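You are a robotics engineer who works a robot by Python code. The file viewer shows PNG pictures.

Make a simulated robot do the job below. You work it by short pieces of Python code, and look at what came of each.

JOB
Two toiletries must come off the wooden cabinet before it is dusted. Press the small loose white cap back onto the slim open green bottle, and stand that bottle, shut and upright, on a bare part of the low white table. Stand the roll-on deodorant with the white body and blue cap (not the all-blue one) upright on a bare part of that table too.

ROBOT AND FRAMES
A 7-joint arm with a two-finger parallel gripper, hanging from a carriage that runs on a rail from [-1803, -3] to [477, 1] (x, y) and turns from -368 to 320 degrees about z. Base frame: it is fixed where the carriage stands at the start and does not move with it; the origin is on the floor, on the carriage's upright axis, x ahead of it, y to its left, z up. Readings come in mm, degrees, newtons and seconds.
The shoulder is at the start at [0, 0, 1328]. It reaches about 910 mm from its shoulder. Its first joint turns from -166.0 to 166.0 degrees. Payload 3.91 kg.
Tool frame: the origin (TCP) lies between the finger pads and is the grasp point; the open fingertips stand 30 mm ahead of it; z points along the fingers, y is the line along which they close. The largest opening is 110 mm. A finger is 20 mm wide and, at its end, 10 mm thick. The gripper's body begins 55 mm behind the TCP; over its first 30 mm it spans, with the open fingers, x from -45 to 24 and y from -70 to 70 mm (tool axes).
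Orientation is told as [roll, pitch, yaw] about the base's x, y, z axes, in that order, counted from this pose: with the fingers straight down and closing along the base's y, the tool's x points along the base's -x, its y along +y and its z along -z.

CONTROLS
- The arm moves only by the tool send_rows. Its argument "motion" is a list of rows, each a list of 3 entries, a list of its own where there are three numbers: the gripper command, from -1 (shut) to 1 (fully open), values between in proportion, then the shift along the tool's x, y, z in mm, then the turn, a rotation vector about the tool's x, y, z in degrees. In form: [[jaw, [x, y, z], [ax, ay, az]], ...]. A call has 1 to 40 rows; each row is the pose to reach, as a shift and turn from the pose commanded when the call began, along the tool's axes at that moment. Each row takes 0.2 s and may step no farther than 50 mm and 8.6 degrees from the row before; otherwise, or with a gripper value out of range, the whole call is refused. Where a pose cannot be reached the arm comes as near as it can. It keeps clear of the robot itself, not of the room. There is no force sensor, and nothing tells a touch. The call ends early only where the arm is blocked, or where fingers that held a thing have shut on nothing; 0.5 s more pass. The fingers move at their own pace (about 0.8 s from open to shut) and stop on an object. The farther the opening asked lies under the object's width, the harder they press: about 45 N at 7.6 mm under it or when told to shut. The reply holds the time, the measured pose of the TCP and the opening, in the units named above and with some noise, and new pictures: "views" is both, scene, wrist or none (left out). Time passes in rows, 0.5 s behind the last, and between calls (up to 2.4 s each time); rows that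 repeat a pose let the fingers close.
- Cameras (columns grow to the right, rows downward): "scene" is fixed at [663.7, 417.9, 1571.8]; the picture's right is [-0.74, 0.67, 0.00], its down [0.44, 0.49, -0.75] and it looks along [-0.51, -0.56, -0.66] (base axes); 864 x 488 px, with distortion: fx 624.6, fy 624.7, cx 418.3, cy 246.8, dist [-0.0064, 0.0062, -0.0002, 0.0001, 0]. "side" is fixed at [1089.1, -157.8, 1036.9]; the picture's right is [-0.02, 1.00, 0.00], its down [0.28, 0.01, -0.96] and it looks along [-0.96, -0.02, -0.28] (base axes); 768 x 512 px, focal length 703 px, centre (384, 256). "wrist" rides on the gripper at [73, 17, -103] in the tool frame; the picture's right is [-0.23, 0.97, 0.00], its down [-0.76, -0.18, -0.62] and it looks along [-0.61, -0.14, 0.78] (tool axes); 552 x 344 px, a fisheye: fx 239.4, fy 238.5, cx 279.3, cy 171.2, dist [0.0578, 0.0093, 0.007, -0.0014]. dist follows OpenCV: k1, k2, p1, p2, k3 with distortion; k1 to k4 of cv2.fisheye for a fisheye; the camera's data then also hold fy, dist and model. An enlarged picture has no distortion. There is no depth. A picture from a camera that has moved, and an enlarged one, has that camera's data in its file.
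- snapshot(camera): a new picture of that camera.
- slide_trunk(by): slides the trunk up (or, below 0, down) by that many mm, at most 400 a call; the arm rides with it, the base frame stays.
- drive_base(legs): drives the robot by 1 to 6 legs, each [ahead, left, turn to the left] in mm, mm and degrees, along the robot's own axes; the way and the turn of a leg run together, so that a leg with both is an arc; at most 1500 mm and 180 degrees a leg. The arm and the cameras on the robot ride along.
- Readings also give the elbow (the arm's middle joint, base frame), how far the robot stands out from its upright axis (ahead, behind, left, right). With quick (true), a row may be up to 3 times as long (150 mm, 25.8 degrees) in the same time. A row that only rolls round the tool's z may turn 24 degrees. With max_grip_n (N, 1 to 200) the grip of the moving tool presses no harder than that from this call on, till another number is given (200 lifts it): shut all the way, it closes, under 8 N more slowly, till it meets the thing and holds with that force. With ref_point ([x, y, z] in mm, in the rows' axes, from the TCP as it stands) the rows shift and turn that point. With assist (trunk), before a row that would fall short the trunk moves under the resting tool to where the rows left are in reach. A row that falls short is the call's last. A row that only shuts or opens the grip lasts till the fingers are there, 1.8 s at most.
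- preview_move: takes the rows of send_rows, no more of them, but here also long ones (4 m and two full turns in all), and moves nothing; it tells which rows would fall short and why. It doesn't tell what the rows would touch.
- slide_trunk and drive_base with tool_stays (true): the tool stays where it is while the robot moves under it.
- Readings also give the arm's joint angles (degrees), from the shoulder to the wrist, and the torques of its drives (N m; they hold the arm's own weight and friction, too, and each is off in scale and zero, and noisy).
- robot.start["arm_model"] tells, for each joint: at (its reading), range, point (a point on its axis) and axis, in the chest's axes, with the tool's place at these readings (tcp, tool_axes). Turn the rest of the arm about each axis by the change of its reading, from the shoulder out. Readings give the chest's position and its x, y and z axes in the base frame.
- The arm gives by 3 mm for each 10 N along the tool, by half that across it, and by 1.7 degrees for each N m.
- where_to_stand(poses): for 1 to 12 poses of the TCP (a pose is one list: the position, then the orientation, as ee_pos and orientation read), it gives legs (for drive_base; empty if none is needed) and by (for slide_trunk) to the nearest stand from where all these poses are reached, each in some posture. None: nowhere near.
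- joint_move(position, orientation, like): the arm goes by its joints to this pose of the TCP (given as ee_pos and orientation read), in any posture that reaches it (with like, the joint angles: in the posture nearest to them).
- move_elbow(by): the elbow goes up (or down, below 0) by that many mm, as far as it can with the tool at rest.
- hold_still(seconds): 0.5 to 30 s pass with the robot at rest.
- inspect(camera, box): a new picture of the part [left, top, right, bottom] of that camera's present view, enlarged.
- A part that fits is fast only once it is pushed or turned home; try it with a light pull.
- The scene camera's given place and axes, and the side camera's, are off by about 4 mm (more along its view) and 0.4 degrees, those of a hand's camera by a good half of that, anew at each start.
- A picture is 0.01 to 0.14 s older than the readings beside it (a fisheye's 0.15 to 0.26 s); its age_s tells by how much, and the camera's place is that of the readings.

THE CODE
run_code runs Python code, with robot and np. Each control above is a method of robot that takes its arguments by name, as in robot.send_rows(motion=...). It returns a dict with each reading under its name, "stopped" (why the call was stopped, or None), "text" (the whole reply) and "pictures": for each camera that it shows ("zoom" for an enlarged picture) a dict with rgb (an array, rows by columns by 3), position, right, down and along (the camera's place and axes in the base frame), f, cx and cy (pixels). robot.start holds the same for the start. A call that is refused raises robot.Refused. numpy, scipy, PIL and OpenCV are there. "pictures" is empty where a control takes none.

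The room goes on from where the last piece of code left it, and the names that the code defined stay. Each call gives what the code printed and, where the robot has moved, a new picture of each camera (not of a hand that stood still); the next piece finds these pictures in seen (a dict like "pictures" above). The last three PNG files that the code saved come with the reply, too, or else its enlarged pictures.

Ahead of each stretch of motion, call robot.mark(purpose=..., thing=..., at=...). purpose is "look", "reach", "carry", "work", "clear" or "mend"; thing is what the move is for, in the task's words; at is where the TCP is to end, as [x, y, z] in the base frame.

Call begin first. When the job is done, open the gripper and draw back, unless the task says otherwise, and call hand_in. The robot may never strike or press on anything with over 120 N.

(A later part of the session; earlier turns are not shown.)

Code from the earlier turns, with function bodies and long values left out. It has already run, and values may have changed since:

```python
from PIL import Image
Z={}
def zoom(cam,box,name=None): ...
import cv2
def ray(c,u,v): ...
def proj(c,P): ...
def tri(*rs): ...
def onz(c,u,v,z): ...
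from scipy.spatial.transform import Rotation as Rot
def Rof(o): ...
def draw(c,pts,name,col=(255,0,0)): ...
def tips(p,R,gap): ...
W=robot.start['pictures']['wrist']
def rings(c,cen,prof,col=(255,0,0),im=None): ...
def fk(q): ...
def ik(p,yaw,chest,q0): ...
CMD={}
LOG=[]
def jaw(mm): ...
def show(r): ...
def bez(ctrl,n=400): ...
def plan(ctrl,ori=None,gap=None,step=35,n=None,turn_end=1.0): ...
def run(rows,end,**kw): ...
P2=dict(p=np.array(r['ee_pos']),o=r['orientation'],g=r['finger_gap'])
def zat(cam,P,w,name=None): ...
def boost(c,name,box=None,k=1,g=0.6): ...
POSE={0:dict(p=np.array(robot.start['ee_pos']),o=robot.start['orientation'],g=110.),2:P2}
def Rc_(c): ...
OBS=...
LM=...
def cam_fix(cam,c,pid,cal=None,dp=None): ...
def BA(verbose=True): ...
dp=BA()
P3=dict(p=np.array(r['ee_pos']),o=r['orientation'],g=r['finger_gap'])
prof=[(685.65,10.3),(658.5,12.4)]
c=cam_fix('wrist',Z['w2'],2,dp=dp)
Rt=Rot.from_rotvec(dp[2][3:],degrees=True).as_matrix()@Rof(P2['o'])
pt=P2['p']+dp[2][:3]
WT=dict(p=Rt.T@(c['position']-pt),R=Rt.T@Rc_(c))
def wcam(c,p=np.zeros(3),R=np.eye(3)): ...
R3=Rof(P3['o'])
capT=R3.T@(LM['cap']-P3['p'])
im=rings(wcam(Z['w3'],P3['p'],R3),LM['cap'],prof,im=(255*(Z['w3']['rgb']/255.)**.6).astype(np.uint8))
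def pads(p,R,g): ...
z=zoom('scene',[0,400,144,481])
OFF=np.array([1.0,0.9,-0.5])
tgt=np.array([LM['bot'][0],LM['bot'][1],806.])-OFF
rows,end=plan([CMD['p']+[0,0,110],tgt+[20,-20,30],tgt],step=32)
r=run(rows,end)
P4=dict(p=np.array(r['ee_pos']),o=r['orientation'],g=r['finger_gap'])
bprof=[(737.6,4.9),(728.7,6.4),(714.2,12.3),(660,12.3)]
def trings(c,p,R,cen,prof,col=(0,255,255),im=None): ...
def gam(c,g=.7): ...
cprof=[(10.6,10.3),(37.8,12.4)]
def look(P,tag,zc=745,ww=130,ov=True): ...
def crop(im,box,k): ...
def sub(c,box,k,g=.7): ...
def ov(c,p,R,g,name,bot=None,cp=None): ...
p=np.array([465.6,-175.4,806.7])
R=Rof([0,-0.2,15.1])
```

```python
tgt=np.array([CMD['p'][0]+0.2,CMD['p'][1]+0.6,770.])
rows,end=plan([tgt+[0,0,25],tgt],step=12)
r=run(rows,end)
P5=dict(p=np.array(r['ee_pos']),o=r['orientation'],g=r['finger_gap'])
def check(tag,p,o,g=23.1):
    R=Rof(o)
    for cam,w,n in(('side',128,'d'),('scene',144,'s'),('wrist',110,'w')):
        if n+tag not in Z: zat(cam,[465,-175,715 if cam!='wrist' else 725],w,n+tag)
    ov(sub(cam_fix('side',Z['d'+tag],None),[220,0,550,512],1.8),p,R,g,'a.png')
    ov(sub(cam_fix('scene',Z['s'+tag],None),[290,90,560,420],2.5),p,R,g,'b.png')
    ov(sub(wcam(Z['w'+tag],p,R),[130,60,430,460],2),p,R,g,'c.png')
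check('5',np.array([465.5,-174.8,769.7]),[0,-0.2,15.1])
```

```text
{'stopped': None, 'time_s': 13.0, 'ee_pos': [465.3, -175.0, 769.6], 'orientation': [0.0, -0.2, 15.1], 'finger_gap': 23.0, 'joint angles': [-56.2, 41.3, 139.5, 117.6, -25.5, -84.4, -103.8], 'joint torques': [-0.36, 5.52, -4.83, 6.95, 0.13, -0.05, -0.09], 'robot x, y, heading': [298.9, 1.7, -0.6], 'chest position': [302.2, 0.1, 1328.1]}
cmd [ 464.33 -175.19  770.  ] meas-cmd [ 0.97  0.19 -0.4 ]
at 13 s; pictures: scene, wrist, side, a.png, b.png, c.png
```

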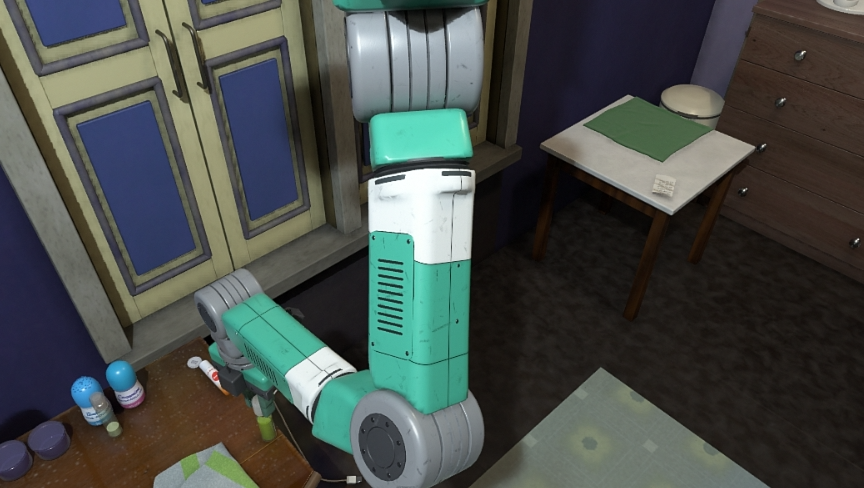

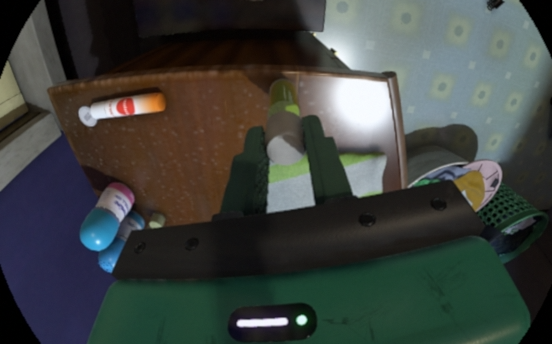

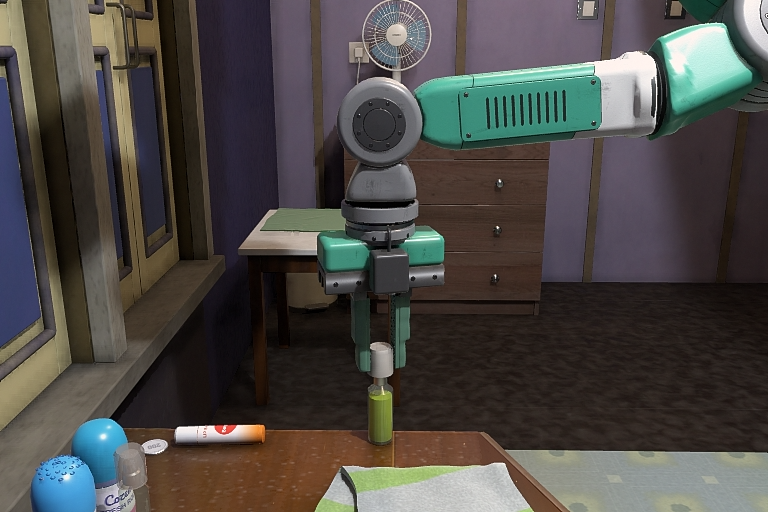

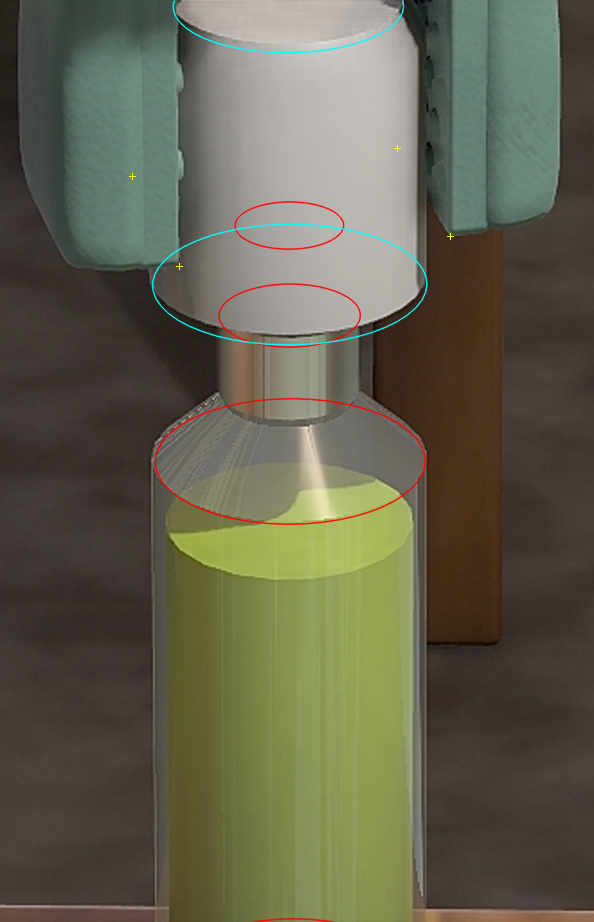

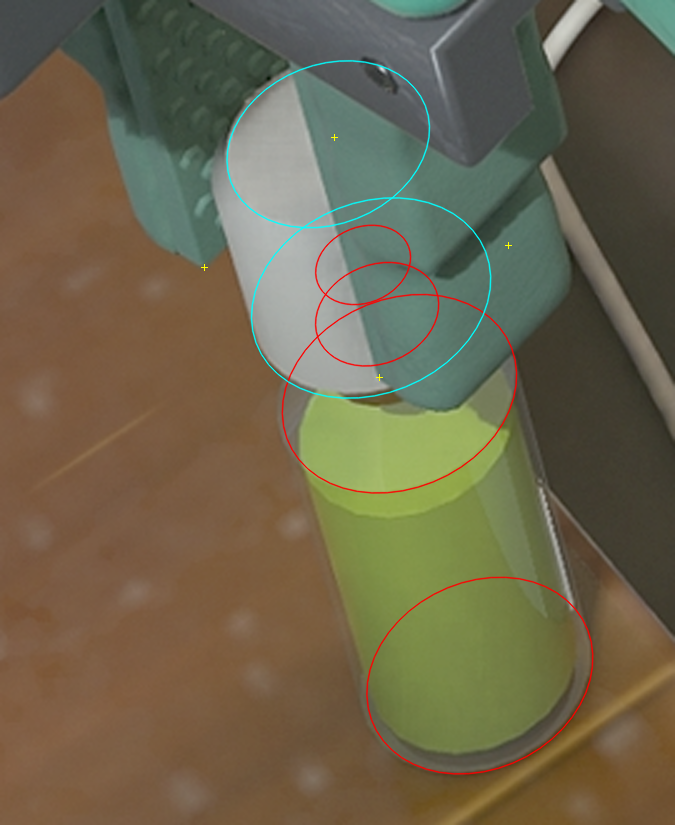

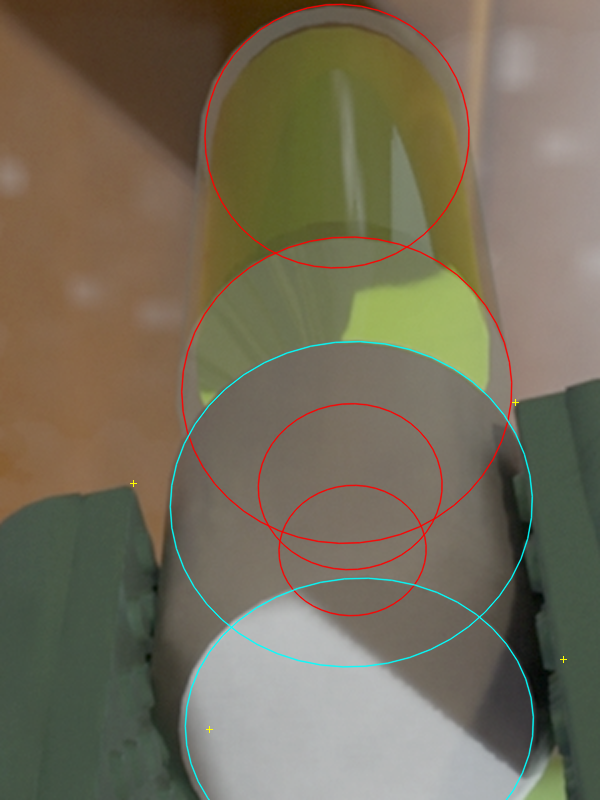

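```python
robot.mark(purpose='work',thing='white cap onto the slim green bottle',at=[465,-175,757])
tgt=np.array([CMD['p'][0],CMD['p'][1],753.])
rows,end=plan([tgt],n=7)
r=run(rows,end)
def force(r,r0):
    q=np.array(r['joint angles']);J=np.stack([(fk(q+np.eye(7)[i]*.01)[0]-fk(q)[0])/np.radians(.01)/1000 for i in range(7)],1)
    return np.linalg.lstsq(J.T,np.array(r['joint torques'])-np.array(r0['joint torques']),rcond=None)[0]
rfree=LOG[-2];print('force',force(r,rfree))
check('6',np.array([465.5,-174.8,r['ee_pos'][2]]),r['orientation'])
```

```text
{'stopped': None, 'time_s': 14.6, 'ee_pos': [465.9, -175.0, 759.1], 'orientation': [-0.1, -0.3, 15.1], 'finger_gap': 23.0, 'joint angles': [-56.2, 40.9, 140.2, 115.7, -24.8, -82.7, -103.7], 'joint torques': [0.41, 4.79, -2.82, 1.84, -0.17, -0.08, -0.05], 'robot x, y, heading': [298.9, 1.7, -0.6], 'chest position': [301.6, 0.3, 1329.7]}
cmd [ 464.33 -175.19  753.  ] meas-cmd [1.57 0.19 6.1 ]
force [  0.39  -3.36 -18.68]
at 15 s; pictures: scene, wrist, side, a.png, b.png, c.png
```

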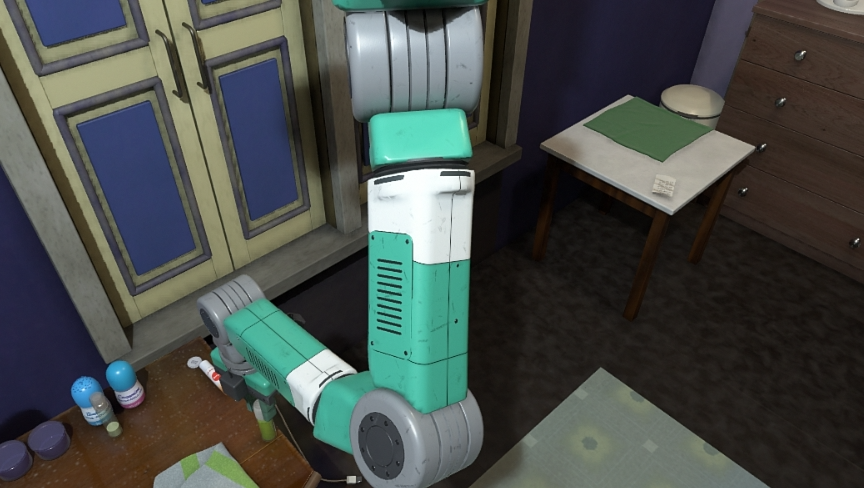

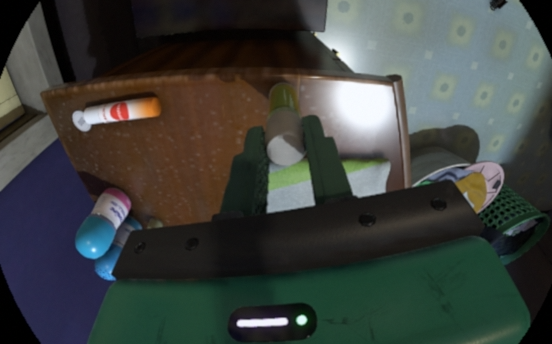

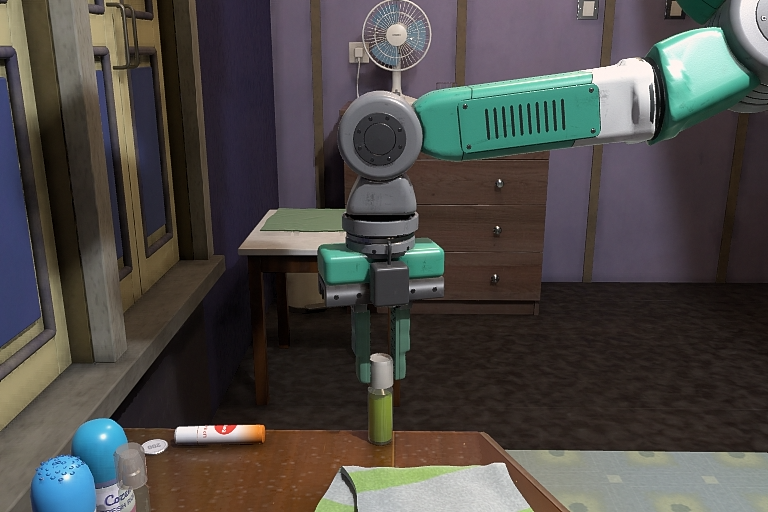

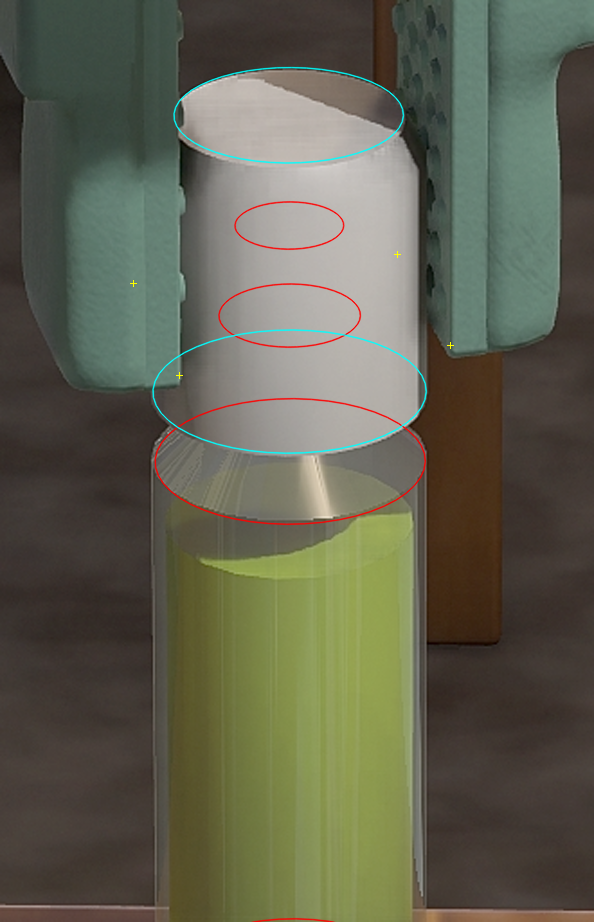

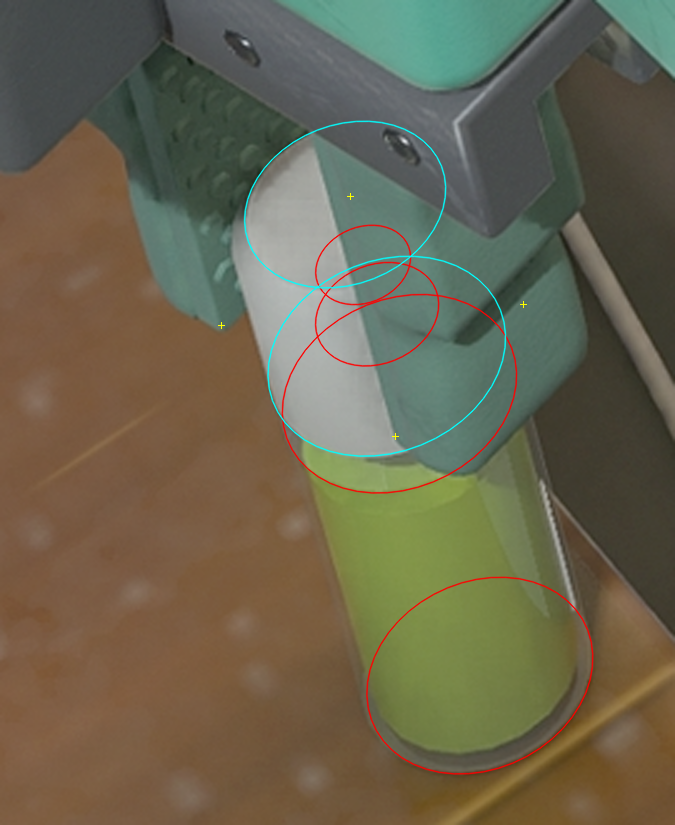

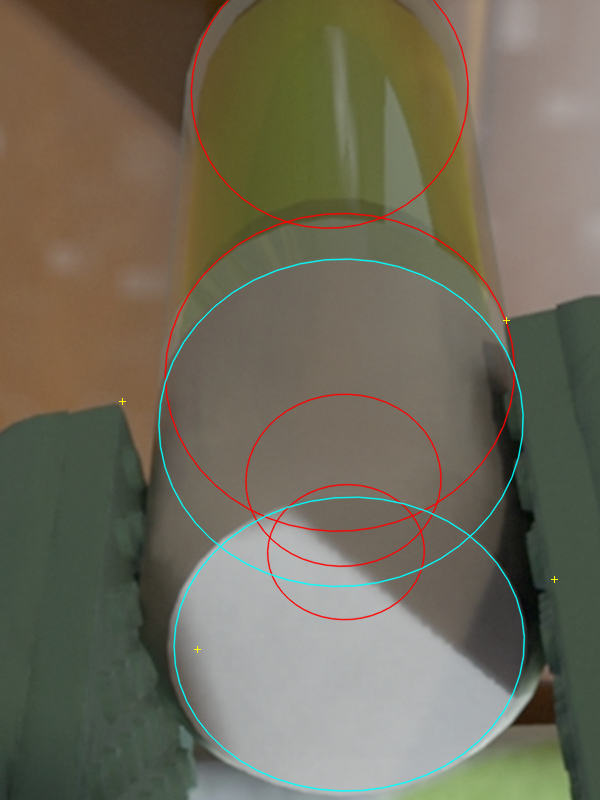

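```python
cs=cam_fix('scene',Z['s_roll'],None);cd=cam_fix('side',Z['d_roll'],None)
pcl,e=tri(ray(cs,341,241),ray(cd,474,217));print(pcl,e)
c=sub(cd,[380,160,600,440],3.3,.6)
im=rings(c,pcl,[(pcl[2],8.9),(pcl[2]-24,10.9)])
Image.fromarray(im).save('a.png')
boost(Z['d_roll'],'b.png',[380,160,600,440],3,.8)
c=sub(cam_fix('side',Z['d_bot'],None),[280,10,490,250],3.5)
Image.fromarray(rings(c,LM['bot'],[(737.6,5),(729.3,6.5),(720.8,6.5)])).save('c.png')
```

```text
[ 651.65 -349.31  759.41] [0.62, 0.62]
at 15 s; pictures: a.png, b.png, c.png
```

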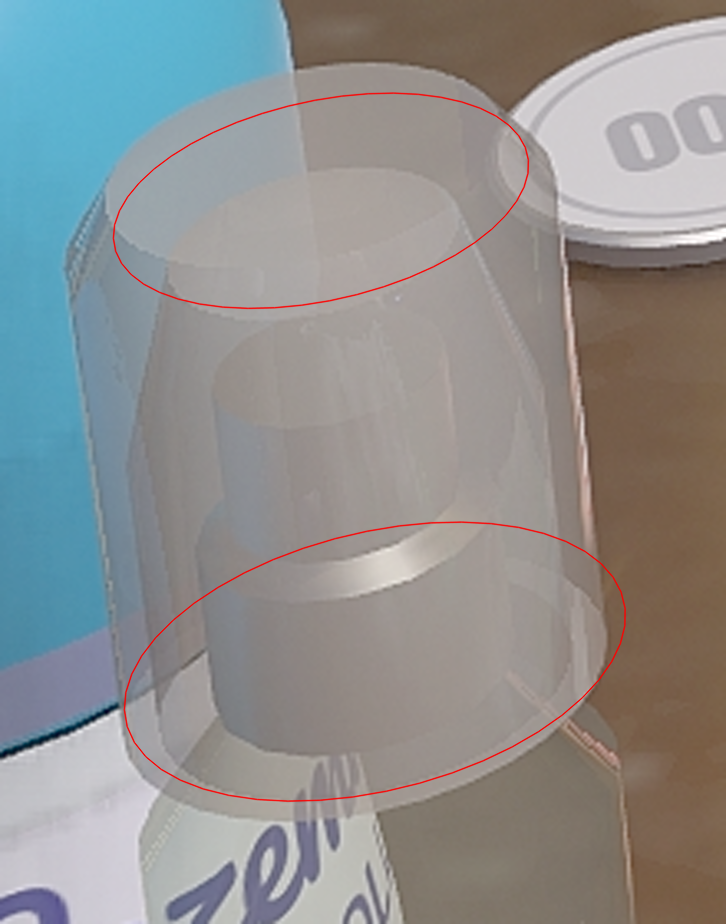

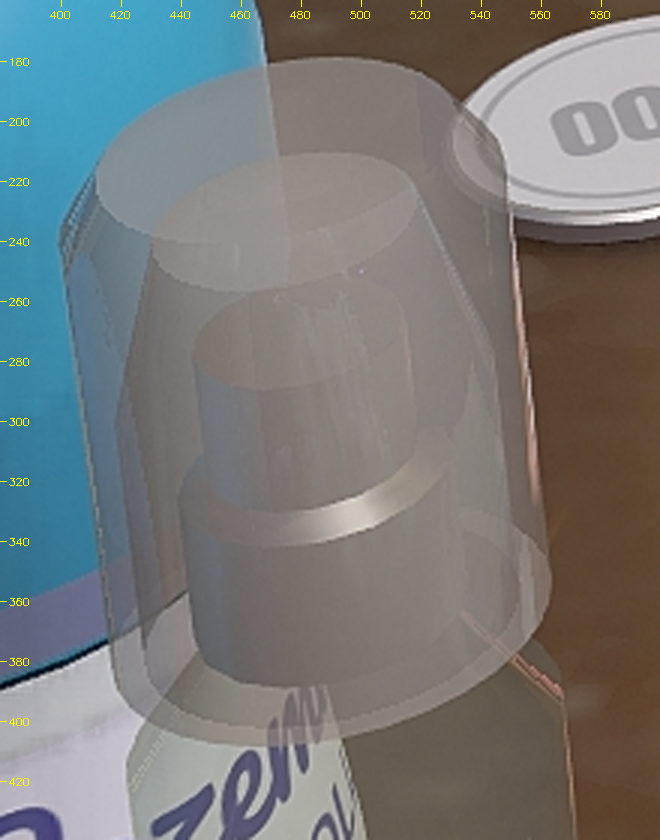

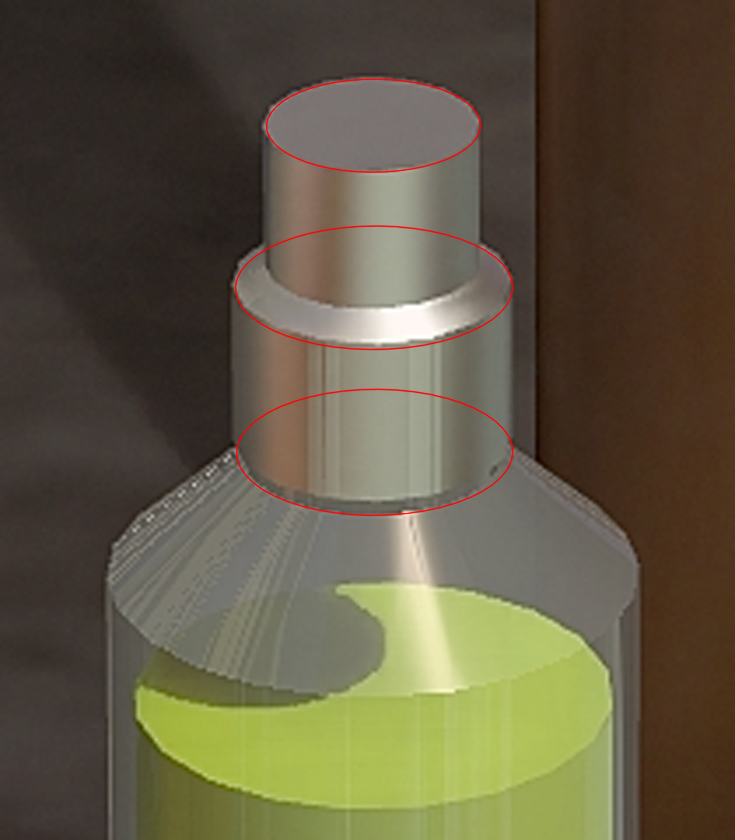

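```python
robot.mark(purpose='work',thing='white cap on the slim green bottle (press home, light pull)',at=[465,-175,768])
zs=[751.5,750,750,752,755,758,761,764,766.5,768]
rows=[[-1,[float(x) for x in CMD['R'].T@np.array([0,0,z_-CMD['p'][2]])],[0,0,0]] for z_ in zs]
end=dict(CMD);end['p']=np.array([CMD['p'][0],CMD['p'][1],zs[-1]])
r=run(rows,end)
print('force',force(r,rfree))
dz=r['ee_pos'][2]-758.6
bprof0=list(bprof);bprof=[(z_+dz,r_) for z_,r_ in bprof0]
check('7',np.array([465.5,-174.8,r['ee_pos'][2]]),r['orientation'])
boost(zat('side',[465,-175,705],180,'d7b'),'b.png',g=.7)
```

```text
{'stopped': None, 'time_s': 16.9, 'ee_pos': [464.8, -174.2, 767.9], 'orientation': [0.0, -0.2, 15.1], 'finger_gap': 23.0, 'joint angles': [-56.3, 41.3, 139.8, 117.2, -25.3, -84.0, -103.9], 'joint torques': [0.02, 5.35, -5.13, 7.28, -0.07, -0.27, -0.04], 'robot x, y, heading': [298.9, 1.7, -0.6], 'chest position': [301.2, 0.5, 1329.5]}
cmd [ 464.33 -175.19  768.  ] meas-cmd [ 0.47  0.99 -0.1 ]
force [-0.18 -0.09  1.22]
at 17 s; pictures: scene, wrist, side, a.png, c.png, b.png
```

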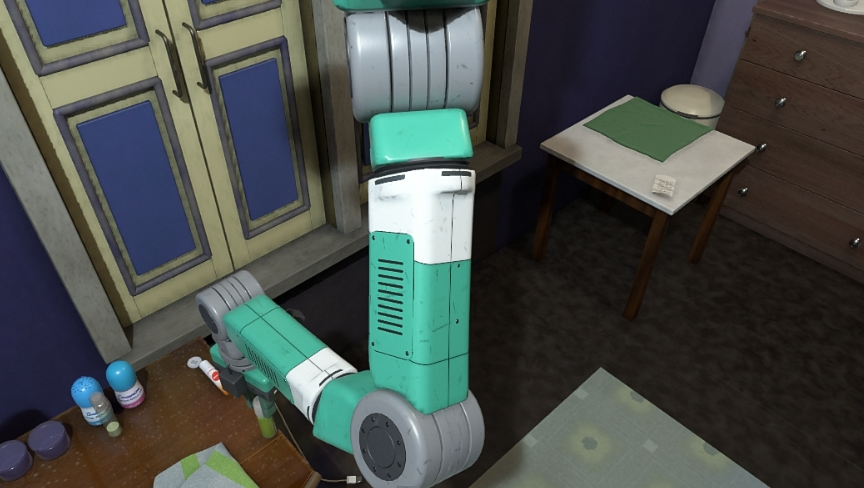

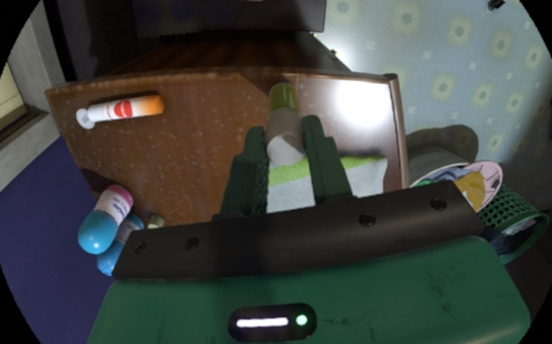

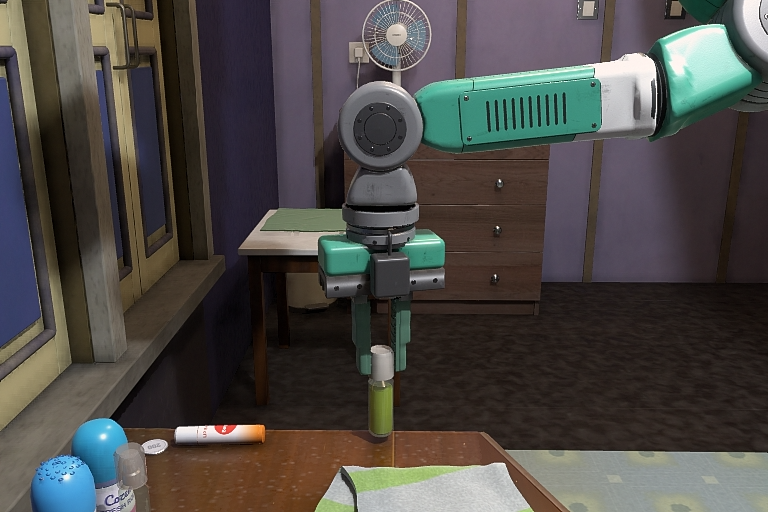

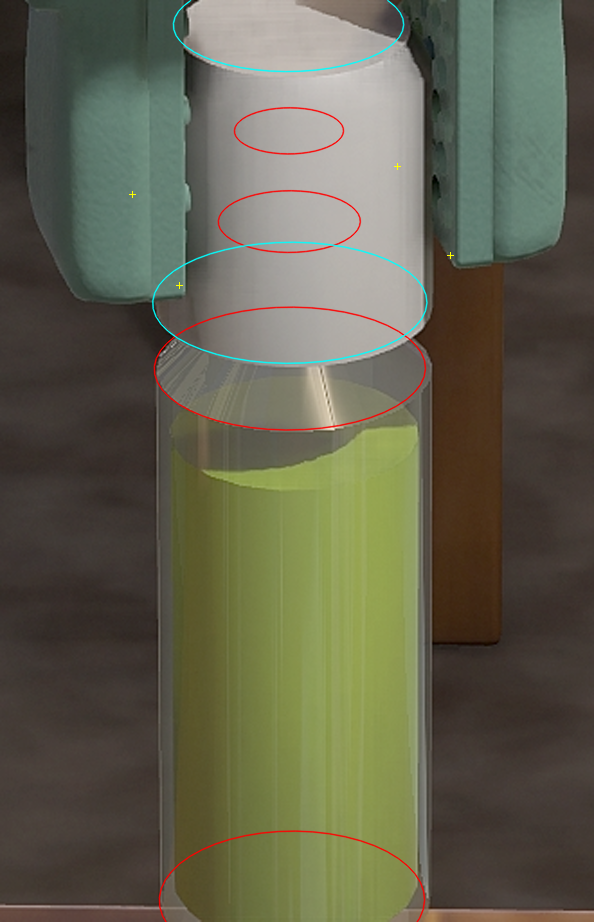

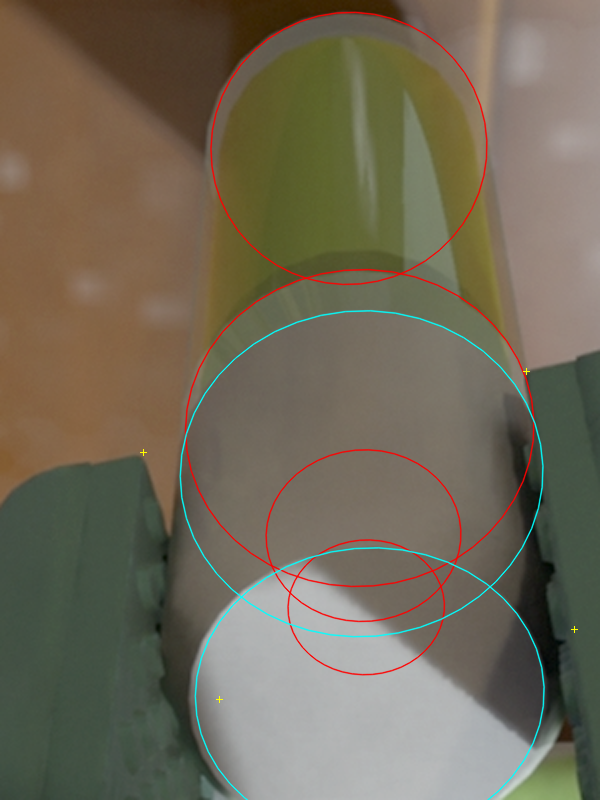

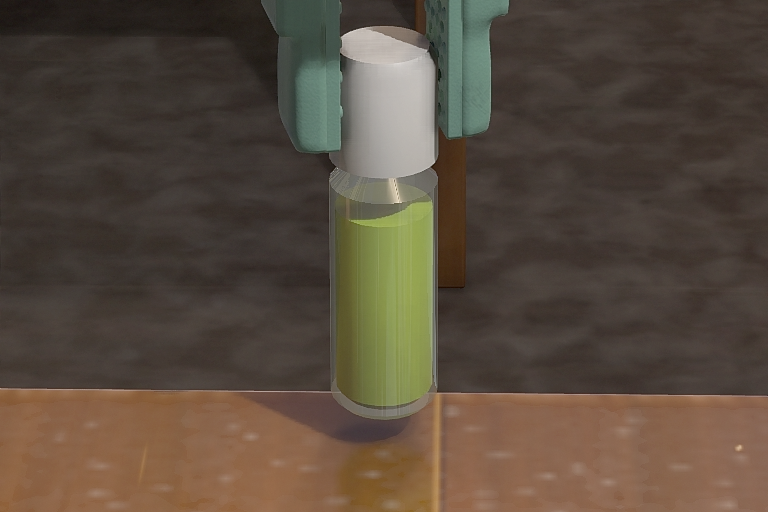

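```python
robot.mark(purpose='carry',thing='slim green bottle, shut',at=[-884,-335,600])
rows,end=plan([CMD['p']+[0,0,22],CMD['p']+[-50,-10,25]],step=25)
r=run(rows,end)
rfreeB=r
dx=-884-r['ee_pos'][0]+30
r=robot.drive_base(legs=[[dx,0,0]]);show(r)
P8=dict(p=np.array(r['ee_pos']),o=r['orientation'],g=r['finger_gap'])
CMD.update(p=P8['p'].copy(),R=Rof([0,0,P8['o'][2]]))
rows,end=plan([[-884,-335,740],[-884,-335,630]],step=35)
print(len(rows),robot.preview_move(motion=rows)['text'])
boost(zat('side',P8['p']-[0,0,50],128,'d8'),'a.png',g=.7)
```

```text
{'stopped': None, 'time_s': 18.2, 'ee_pos': [414.4, -184.5, 793.7], 'orientation': [0.0, -0.2, 15.1], 'finger_gap': 23.0, 'joint angles': [-56.2, 40.1, 145.1, 123.9, -21.5, -89.3, -110.9], 'joint torques': [0.26, 4.08, -4.55, 6.58, 0.05, -0.23, -0.03], 'robot x, y, heading': [298.9, 1.7, -0.6], 'chest position': [301.3, 0.5, 1329.5]}
cmd [ 414.33 -185.19  793.  ] meas-cmd [0.07 0.69 0.7 ]
{'stopped': None, 'time_s': 24.8, 'ee_pos': [-859.0, -187.8, 791.9], 'orientation': [0.2, -0.2, 14.0], 'finger_gap': 23.0, 'joint angles': [-56.2, 40.2, 145.1, 123.9, -21.6, -89.3, -110.9], 'joint torques': [-0.04, 4.93, -4.2, 7.37, 0.12, -0.15, -0.19], 'robot x, y, heading': [-970.8, -1.8, -1.7], 'chest position': [-969.3, -0.3, 1327.5]}
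11 every row is in reach
at 25 s; pictures: scene, wrist, side, a.png
```

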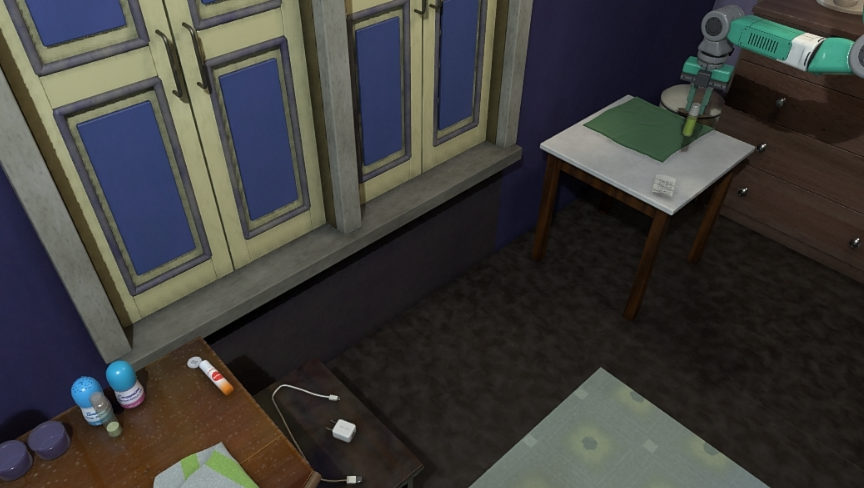

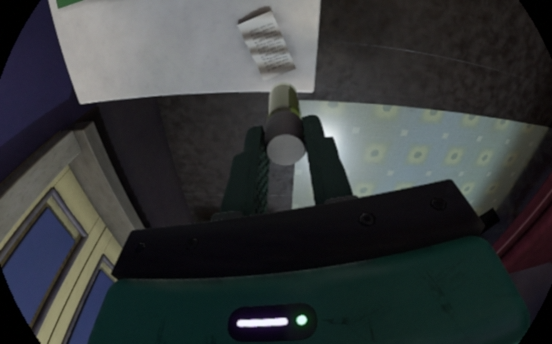

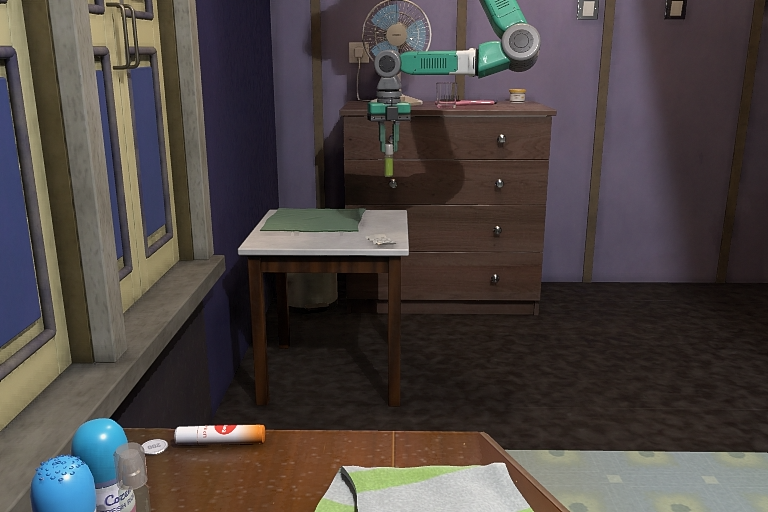

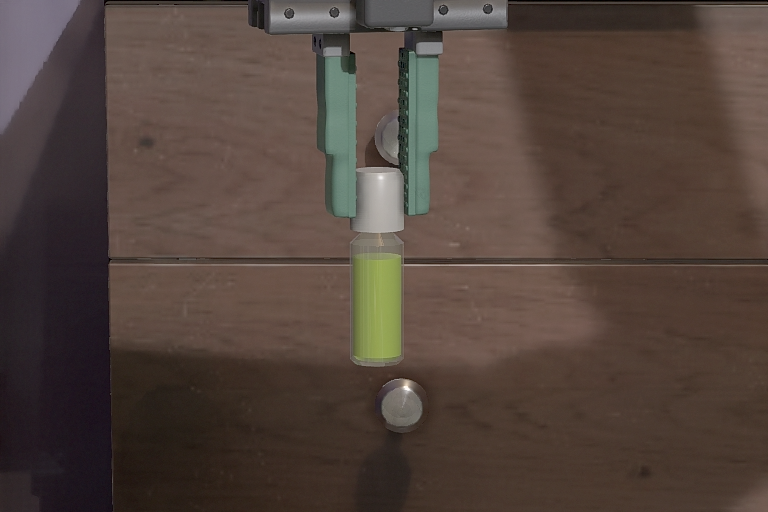

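```python
R8=Rof(P8['o'])
print(proj(cam_fix('side',Z['d8'],None),pads(P8['p'],R8,23)+[P8['p']+R8@[0,0,100]]))
z=zat('scene',P8['p']-[0,0,50],144,'s8');print(proj(cam_fix('scene',z,None),pads(P8['p'],R8,23)+[P8['p']+R8@[0,0,100]]))
boost(z,'a.png',[340,120,540,370],3.5)
z=zoom('wrist',[215,0,335,110],'w8');boost(z,'b.png',[0,0,z['rgb'].shape[1],z['rgb'].shape[0]],2,.9)
z=zoom('scene',[600,145,744,226],'s8t');boost(z,'c.png',[280,50,560,440],2.5,.9)
```

```text
[[358.78 219.77]
 [411.14 217.82]
 [349.55 214.2 ]
 [401.46 212.27]
 [380.85 366.27]]
[[423.83 209.86]
 [481.35 225.32]
 [436.37 192.03]
 [493.54 207.27]
 [413.97 348.  ]]
at 25 s; pictures: a.png, b.png, c.png
```

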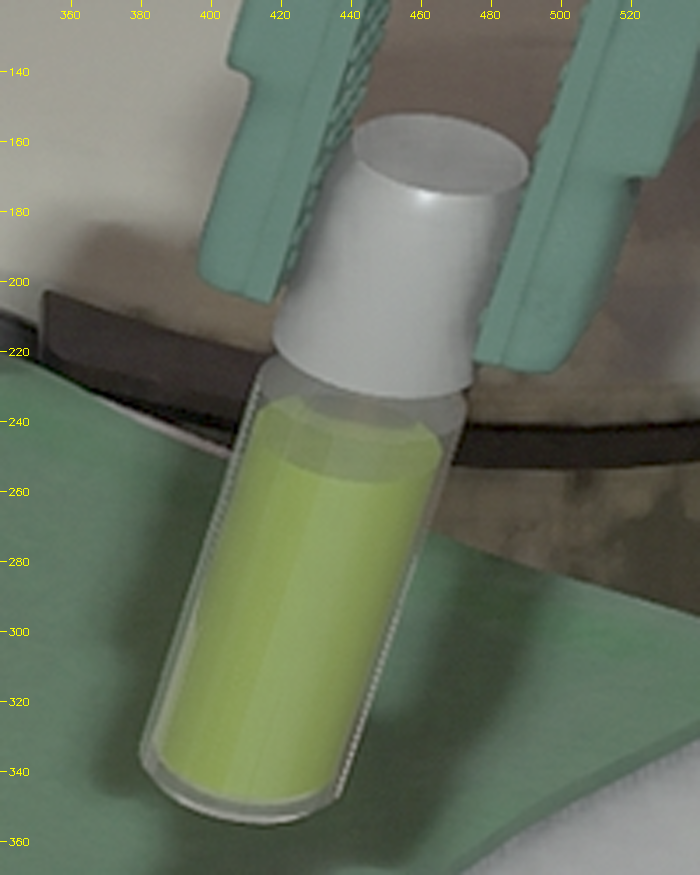

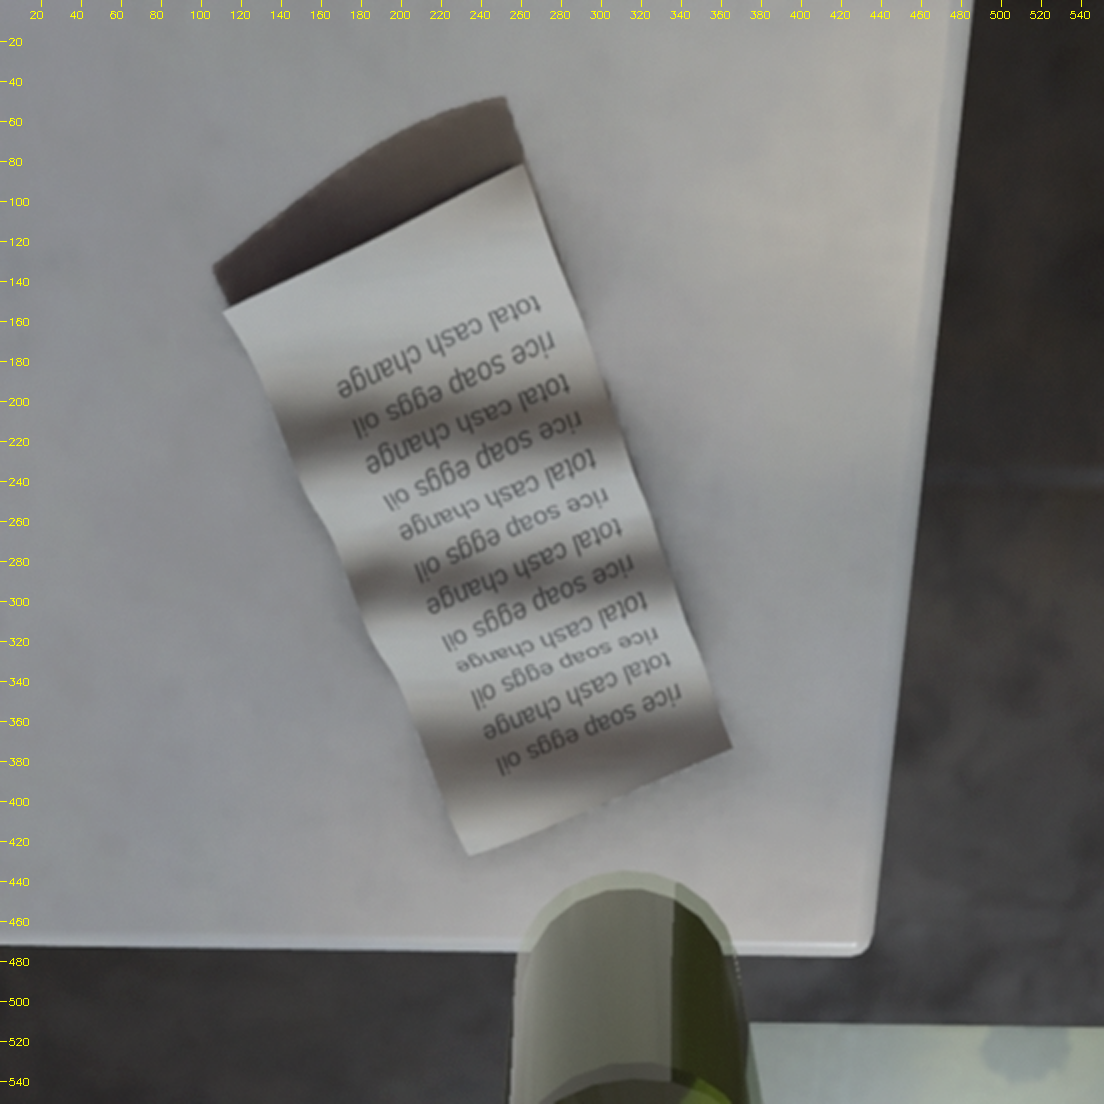

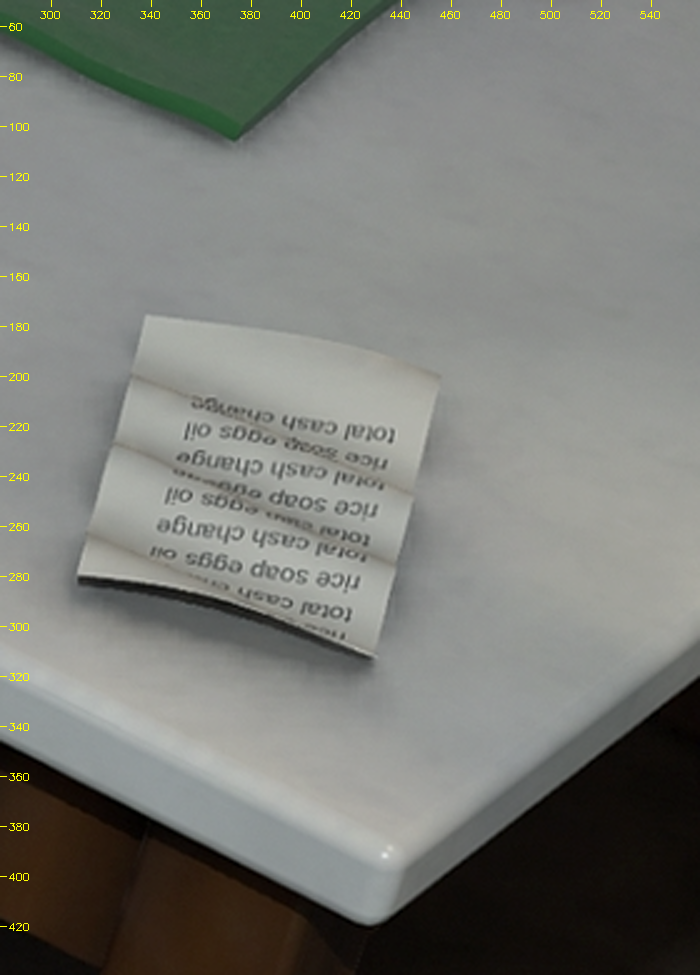

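```python
POSE[8]=P8
def wnom(c,P):
    R=Rof(P['o']);R2=Rof(P2['o']);M=R@R2.T@Rc_(Z['w2']);c=dict(c)
    c.update(position=P['p']+R@R2.T@(Z['w2']['position']-P2['p']),right=M[:,0],down=M[:,1],along=M[:,2]);return c
print(R8.T@Rc_(Z['w8']))
w8=wnom(Z['w8'],P8)
OBS+=[('scene',Z['s8'],None,(8,-1,-1),(417,206),1),('scene',Z['s8'],None,(8,-1,1),(475,222.5),1),('side',Z['d8'],None,(8,-1,-1),(355,217),1),('side',Z['d8'],None,(8,-1,1),(407.5,214.5),1),
('scene',Z['s8t'],None,'rec3',(338,175.5),1),('wrist',w8,8,'rec3',(111,155),1.5),('scene',Z['s8t'],None,'rec1',(430,312),1),('wrist',w8,8,'rec1',(366,373),1.5),('side',Z['d_table'],None,'rec1',(659,224),1.5),('side',Z['d_table'],None,'rec3',(540,199),1.5),
('wrist',w8,8,'tabFR',(428,471),3),('scene',Z['s8t'],None,'tabFR',(434,389),3)]
LM.update(rec3=[-905,-259,507],rec1=[-835,-167,507])
dp=BA()
```

```text
[[-0.22 -0.76 -0.61]
 [ 0.97 -0.17 -0.14]
 [ 0.   -0.62  0.78]]
cost 10.077707200020406 res [-0.1  0.4  0.2 -0.2 -0.6 -0.1  0.1 -0.  -0.1  0.   0.2  0.  -0.1 -0.3
  0.2  0.1 -0.2 -0.4  0.1  0.1 -0.3 -0.   0.1  0.1  0.4 -0.1  0.3 -0.4
  0.2  0.3  0.1  0.2  0.4 -0.1 -0.5 -0.2 -1.1 -0.2 -0.5 -0.6 -0.2 -0.5
  0.3  0.3  0.1  0.1 -0.1 -0.1  0.2 -0.7 -1.3 -0.4  0.2  0.5 -0.3 -0.5
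  0.1 -0.2  0.   0.5  0.3  0.1 -0.1  0.1  0.1  0.4 -0.6 -0.   0.5 -0.8
 -0.5  0.   0.1  0.1  0.5  0.9]
{'scene': array([-3.26, -1.77, -2.27, -0.11, -0.02,  0.02]), 'side': array([ 1.45,  1.62, -1.62, -0.  ,  0.03,  0.14]), 'wrist': array([-2.01, -0.06,  1.54, -0.05, -0.25, -0.09])} [ 0.16  0.08 -0.01] {0: array([-0.38,  0.65, -0.44,  0.02,  0.01, -0.01]), 2: array([ 0.2 , -0.13,  0.15, -0.  , -0.  ,  0.01]), 8: array([ 0.06, -0.47,  0.28, -0.09, -0.02, -0.  ])}
cap [ 578.38 -288.89  685.69] +- [0.61 0.59 0.69]
nick [ 570.55 -264.58  658.65] +- [0.62 0.61 0.73]
bot [ 465.65 -174.78  737.68] +- [0.69 0.62 0.74]
coin [ 485.68 -397.01  660.11] +- [1.29 0.89 1.09]
clFL [-981.4  -582.96  503.84] +- [4.72 1.96 2.22]
clFR [-983.73 -283.24  503.11] +- [4.25 1.46 2.04]
tabFR [-795.22 -134.79  496.52] +- [1.5  1.14 1.47]
rec3 [-906.31 -257.74  504.79] +- [1.18 0.89 1.09]
rec1 [-836.78 -165.05  505.34] +- [1.11 0.84 1.  ]
at 25 s; pictures: none, as the robot has not moved
```

```python
robot.mark(purpose='carry',thing='slim green bottle, shut',at=[-886,-335,597])
def addrows(rows,end,pts,g=None):
    for P in pts: rows.append([rows[-1][0] if g is None else jaw(g),[float(x) for x in CMD['R'].T@(np.array(P,float)-CMD['p'])],rows[-1][2]])
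    end['p']=np.array(pts[-1],float)
    if g is not None: end['g']=g
rows,end=plan([[-886,-335,750],[-886,-335,680],[-886,-335,603]],step=35)
addrows(rows,end,[[-886,-335,z_] for z_ in (600,597.7,596)])
r=run(rows,end)
P9=dict(p=np.array(r['ee_pos']),o=r['orientation'],g=r['finger_gap'])
boost(zat('side',P9['p']-[0,0,60],128,'d9'),'a.png',[260,110,510,400],3,.8)
boost(zat('scene',P9['p']-[0,0,60],144,'s9'),'b.png',[310,110,560,380],3,.8)
boost(zoom('wrist',[230,50,340,160],'w9'),'c.png',g=.8)
```

```text
{'stopped': None, 'time_s': 28.2, 'ee_pos': [-885.0, -337.6, 598.8], 'orientation': [0.3, -0.1, 14.0], 'finger_gap': 23.0, 'joint angles': [-37.6, -3.2, 107.8, 65.7, 3.3, -66.8, -86.8], 'joint torques': [-0.12, -2.16, -0.94, 3.82, 0.21, 0.08, -0.09], 'robot x, y, heading': [-971.0, -1.8, -1.7], 'chest position': [-969.6, -0.4, 1328.0]}
cmd [-886. -335.  596.] meas-cmd [ 1.  -2.6  2.8]
at 28 s; pictures: scene, wrist, side, a.png, b.png, c.png
```

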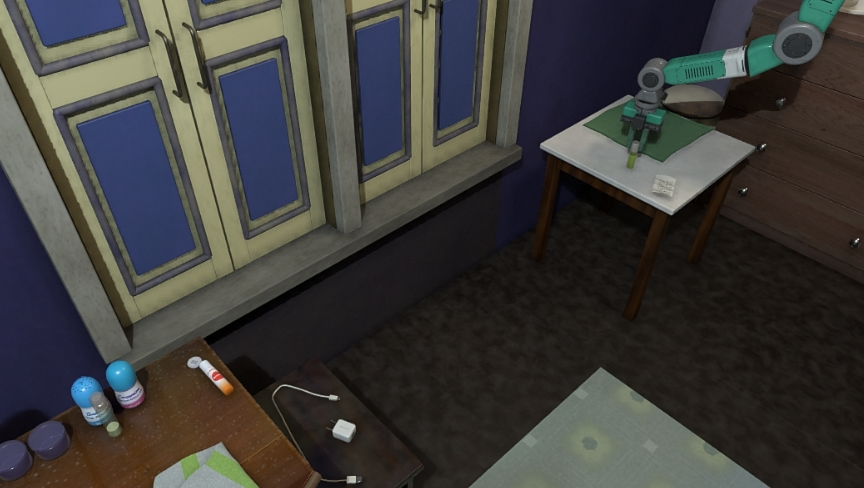

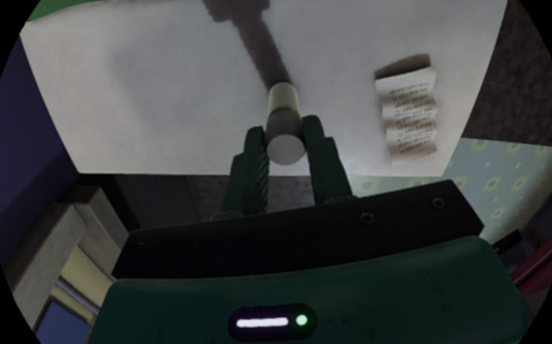

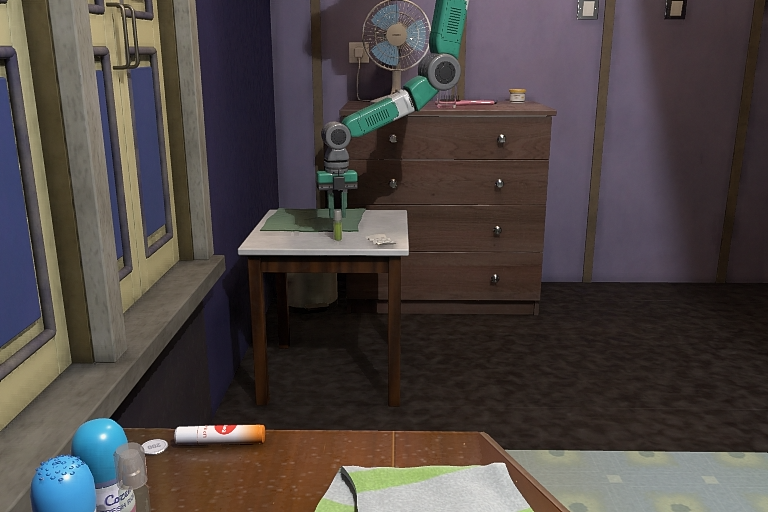

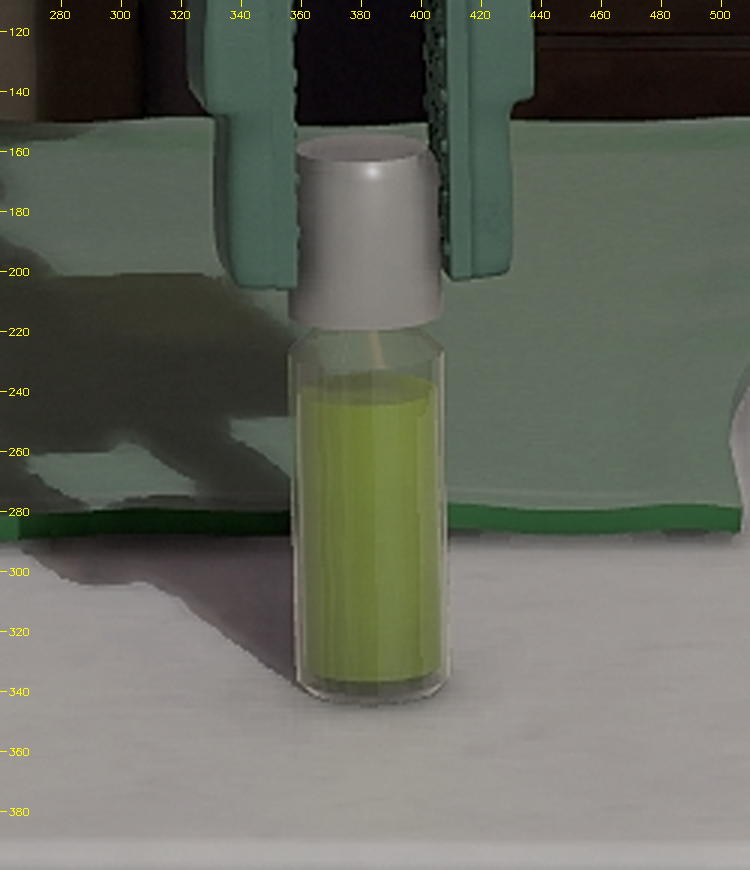

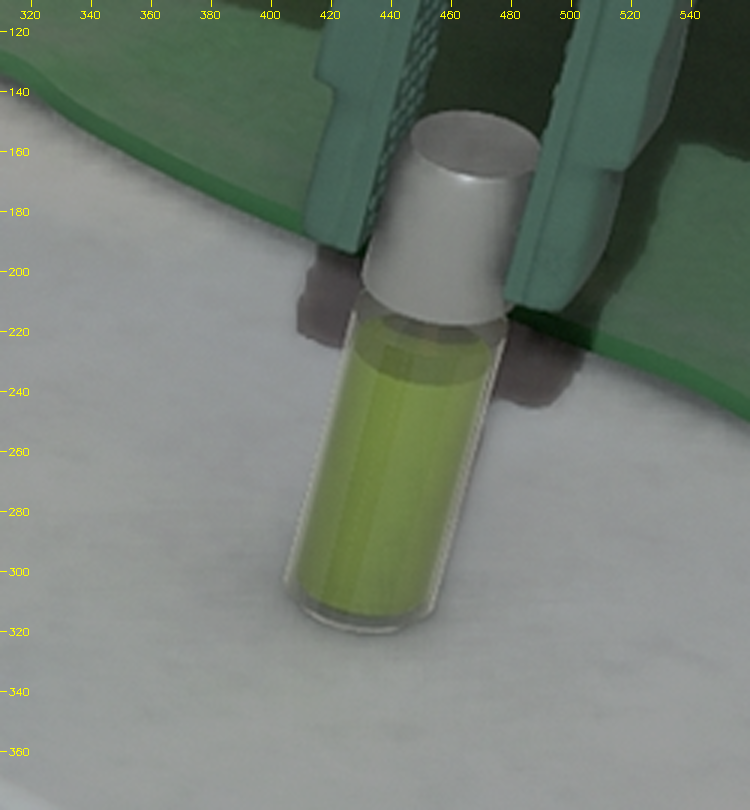

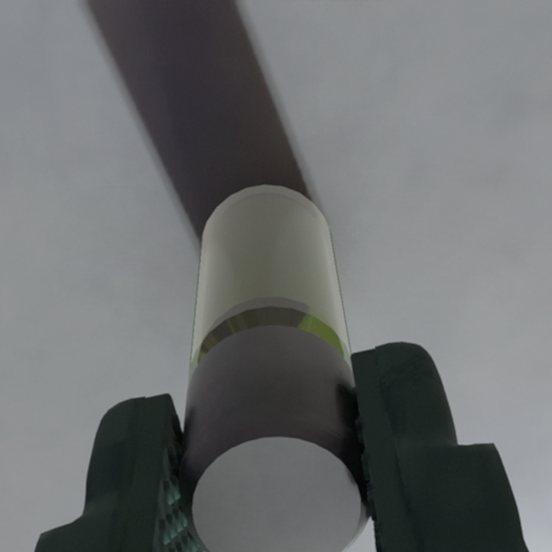

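```python
cs=cam_fix('scene',Z['s_roll'],None);cd=cam_fix('side',Z['d_roll'],None);cw=cam_fix('wrist',wnom(Z['w2roll'],P2),2,dp=dp)
print(Rof(P2['o']).T@Rc_(Z['w2roll']))
cw=cam_fix('wrist',Z['w2roll'],2,dp=dp) if np.abs(Rc_(Z['w2roll'])-Rc_(Z['w2'])).max()>.01 else cw
print(tri(ray(cs,481,114),ray(cd,333,205)))
RO=np.array([603.6,-395.5]);rprof=[(752,7),(745,16),(735,21),(725,22),(715,21),(704,19.3),(690,20.3),(672,22),(661,21)]
for c,f in((cs,'a.png'),(cd,'b.png'),(cw,'c.png')): Image.fromarray(rings(c,RO,rprof,im=gam(c,.8))).save(f)
```

```text
[[-0.23 -0.76 -0.6 ]
 [ 0.97 -0.18 -0.14]
 [-0.   -0.62  0.78]]
(array([ 604.18, -393.5 ,  731.22]), [1.1, 1.1])
at 28 s; pictures: a.png, b.png, c.png
```

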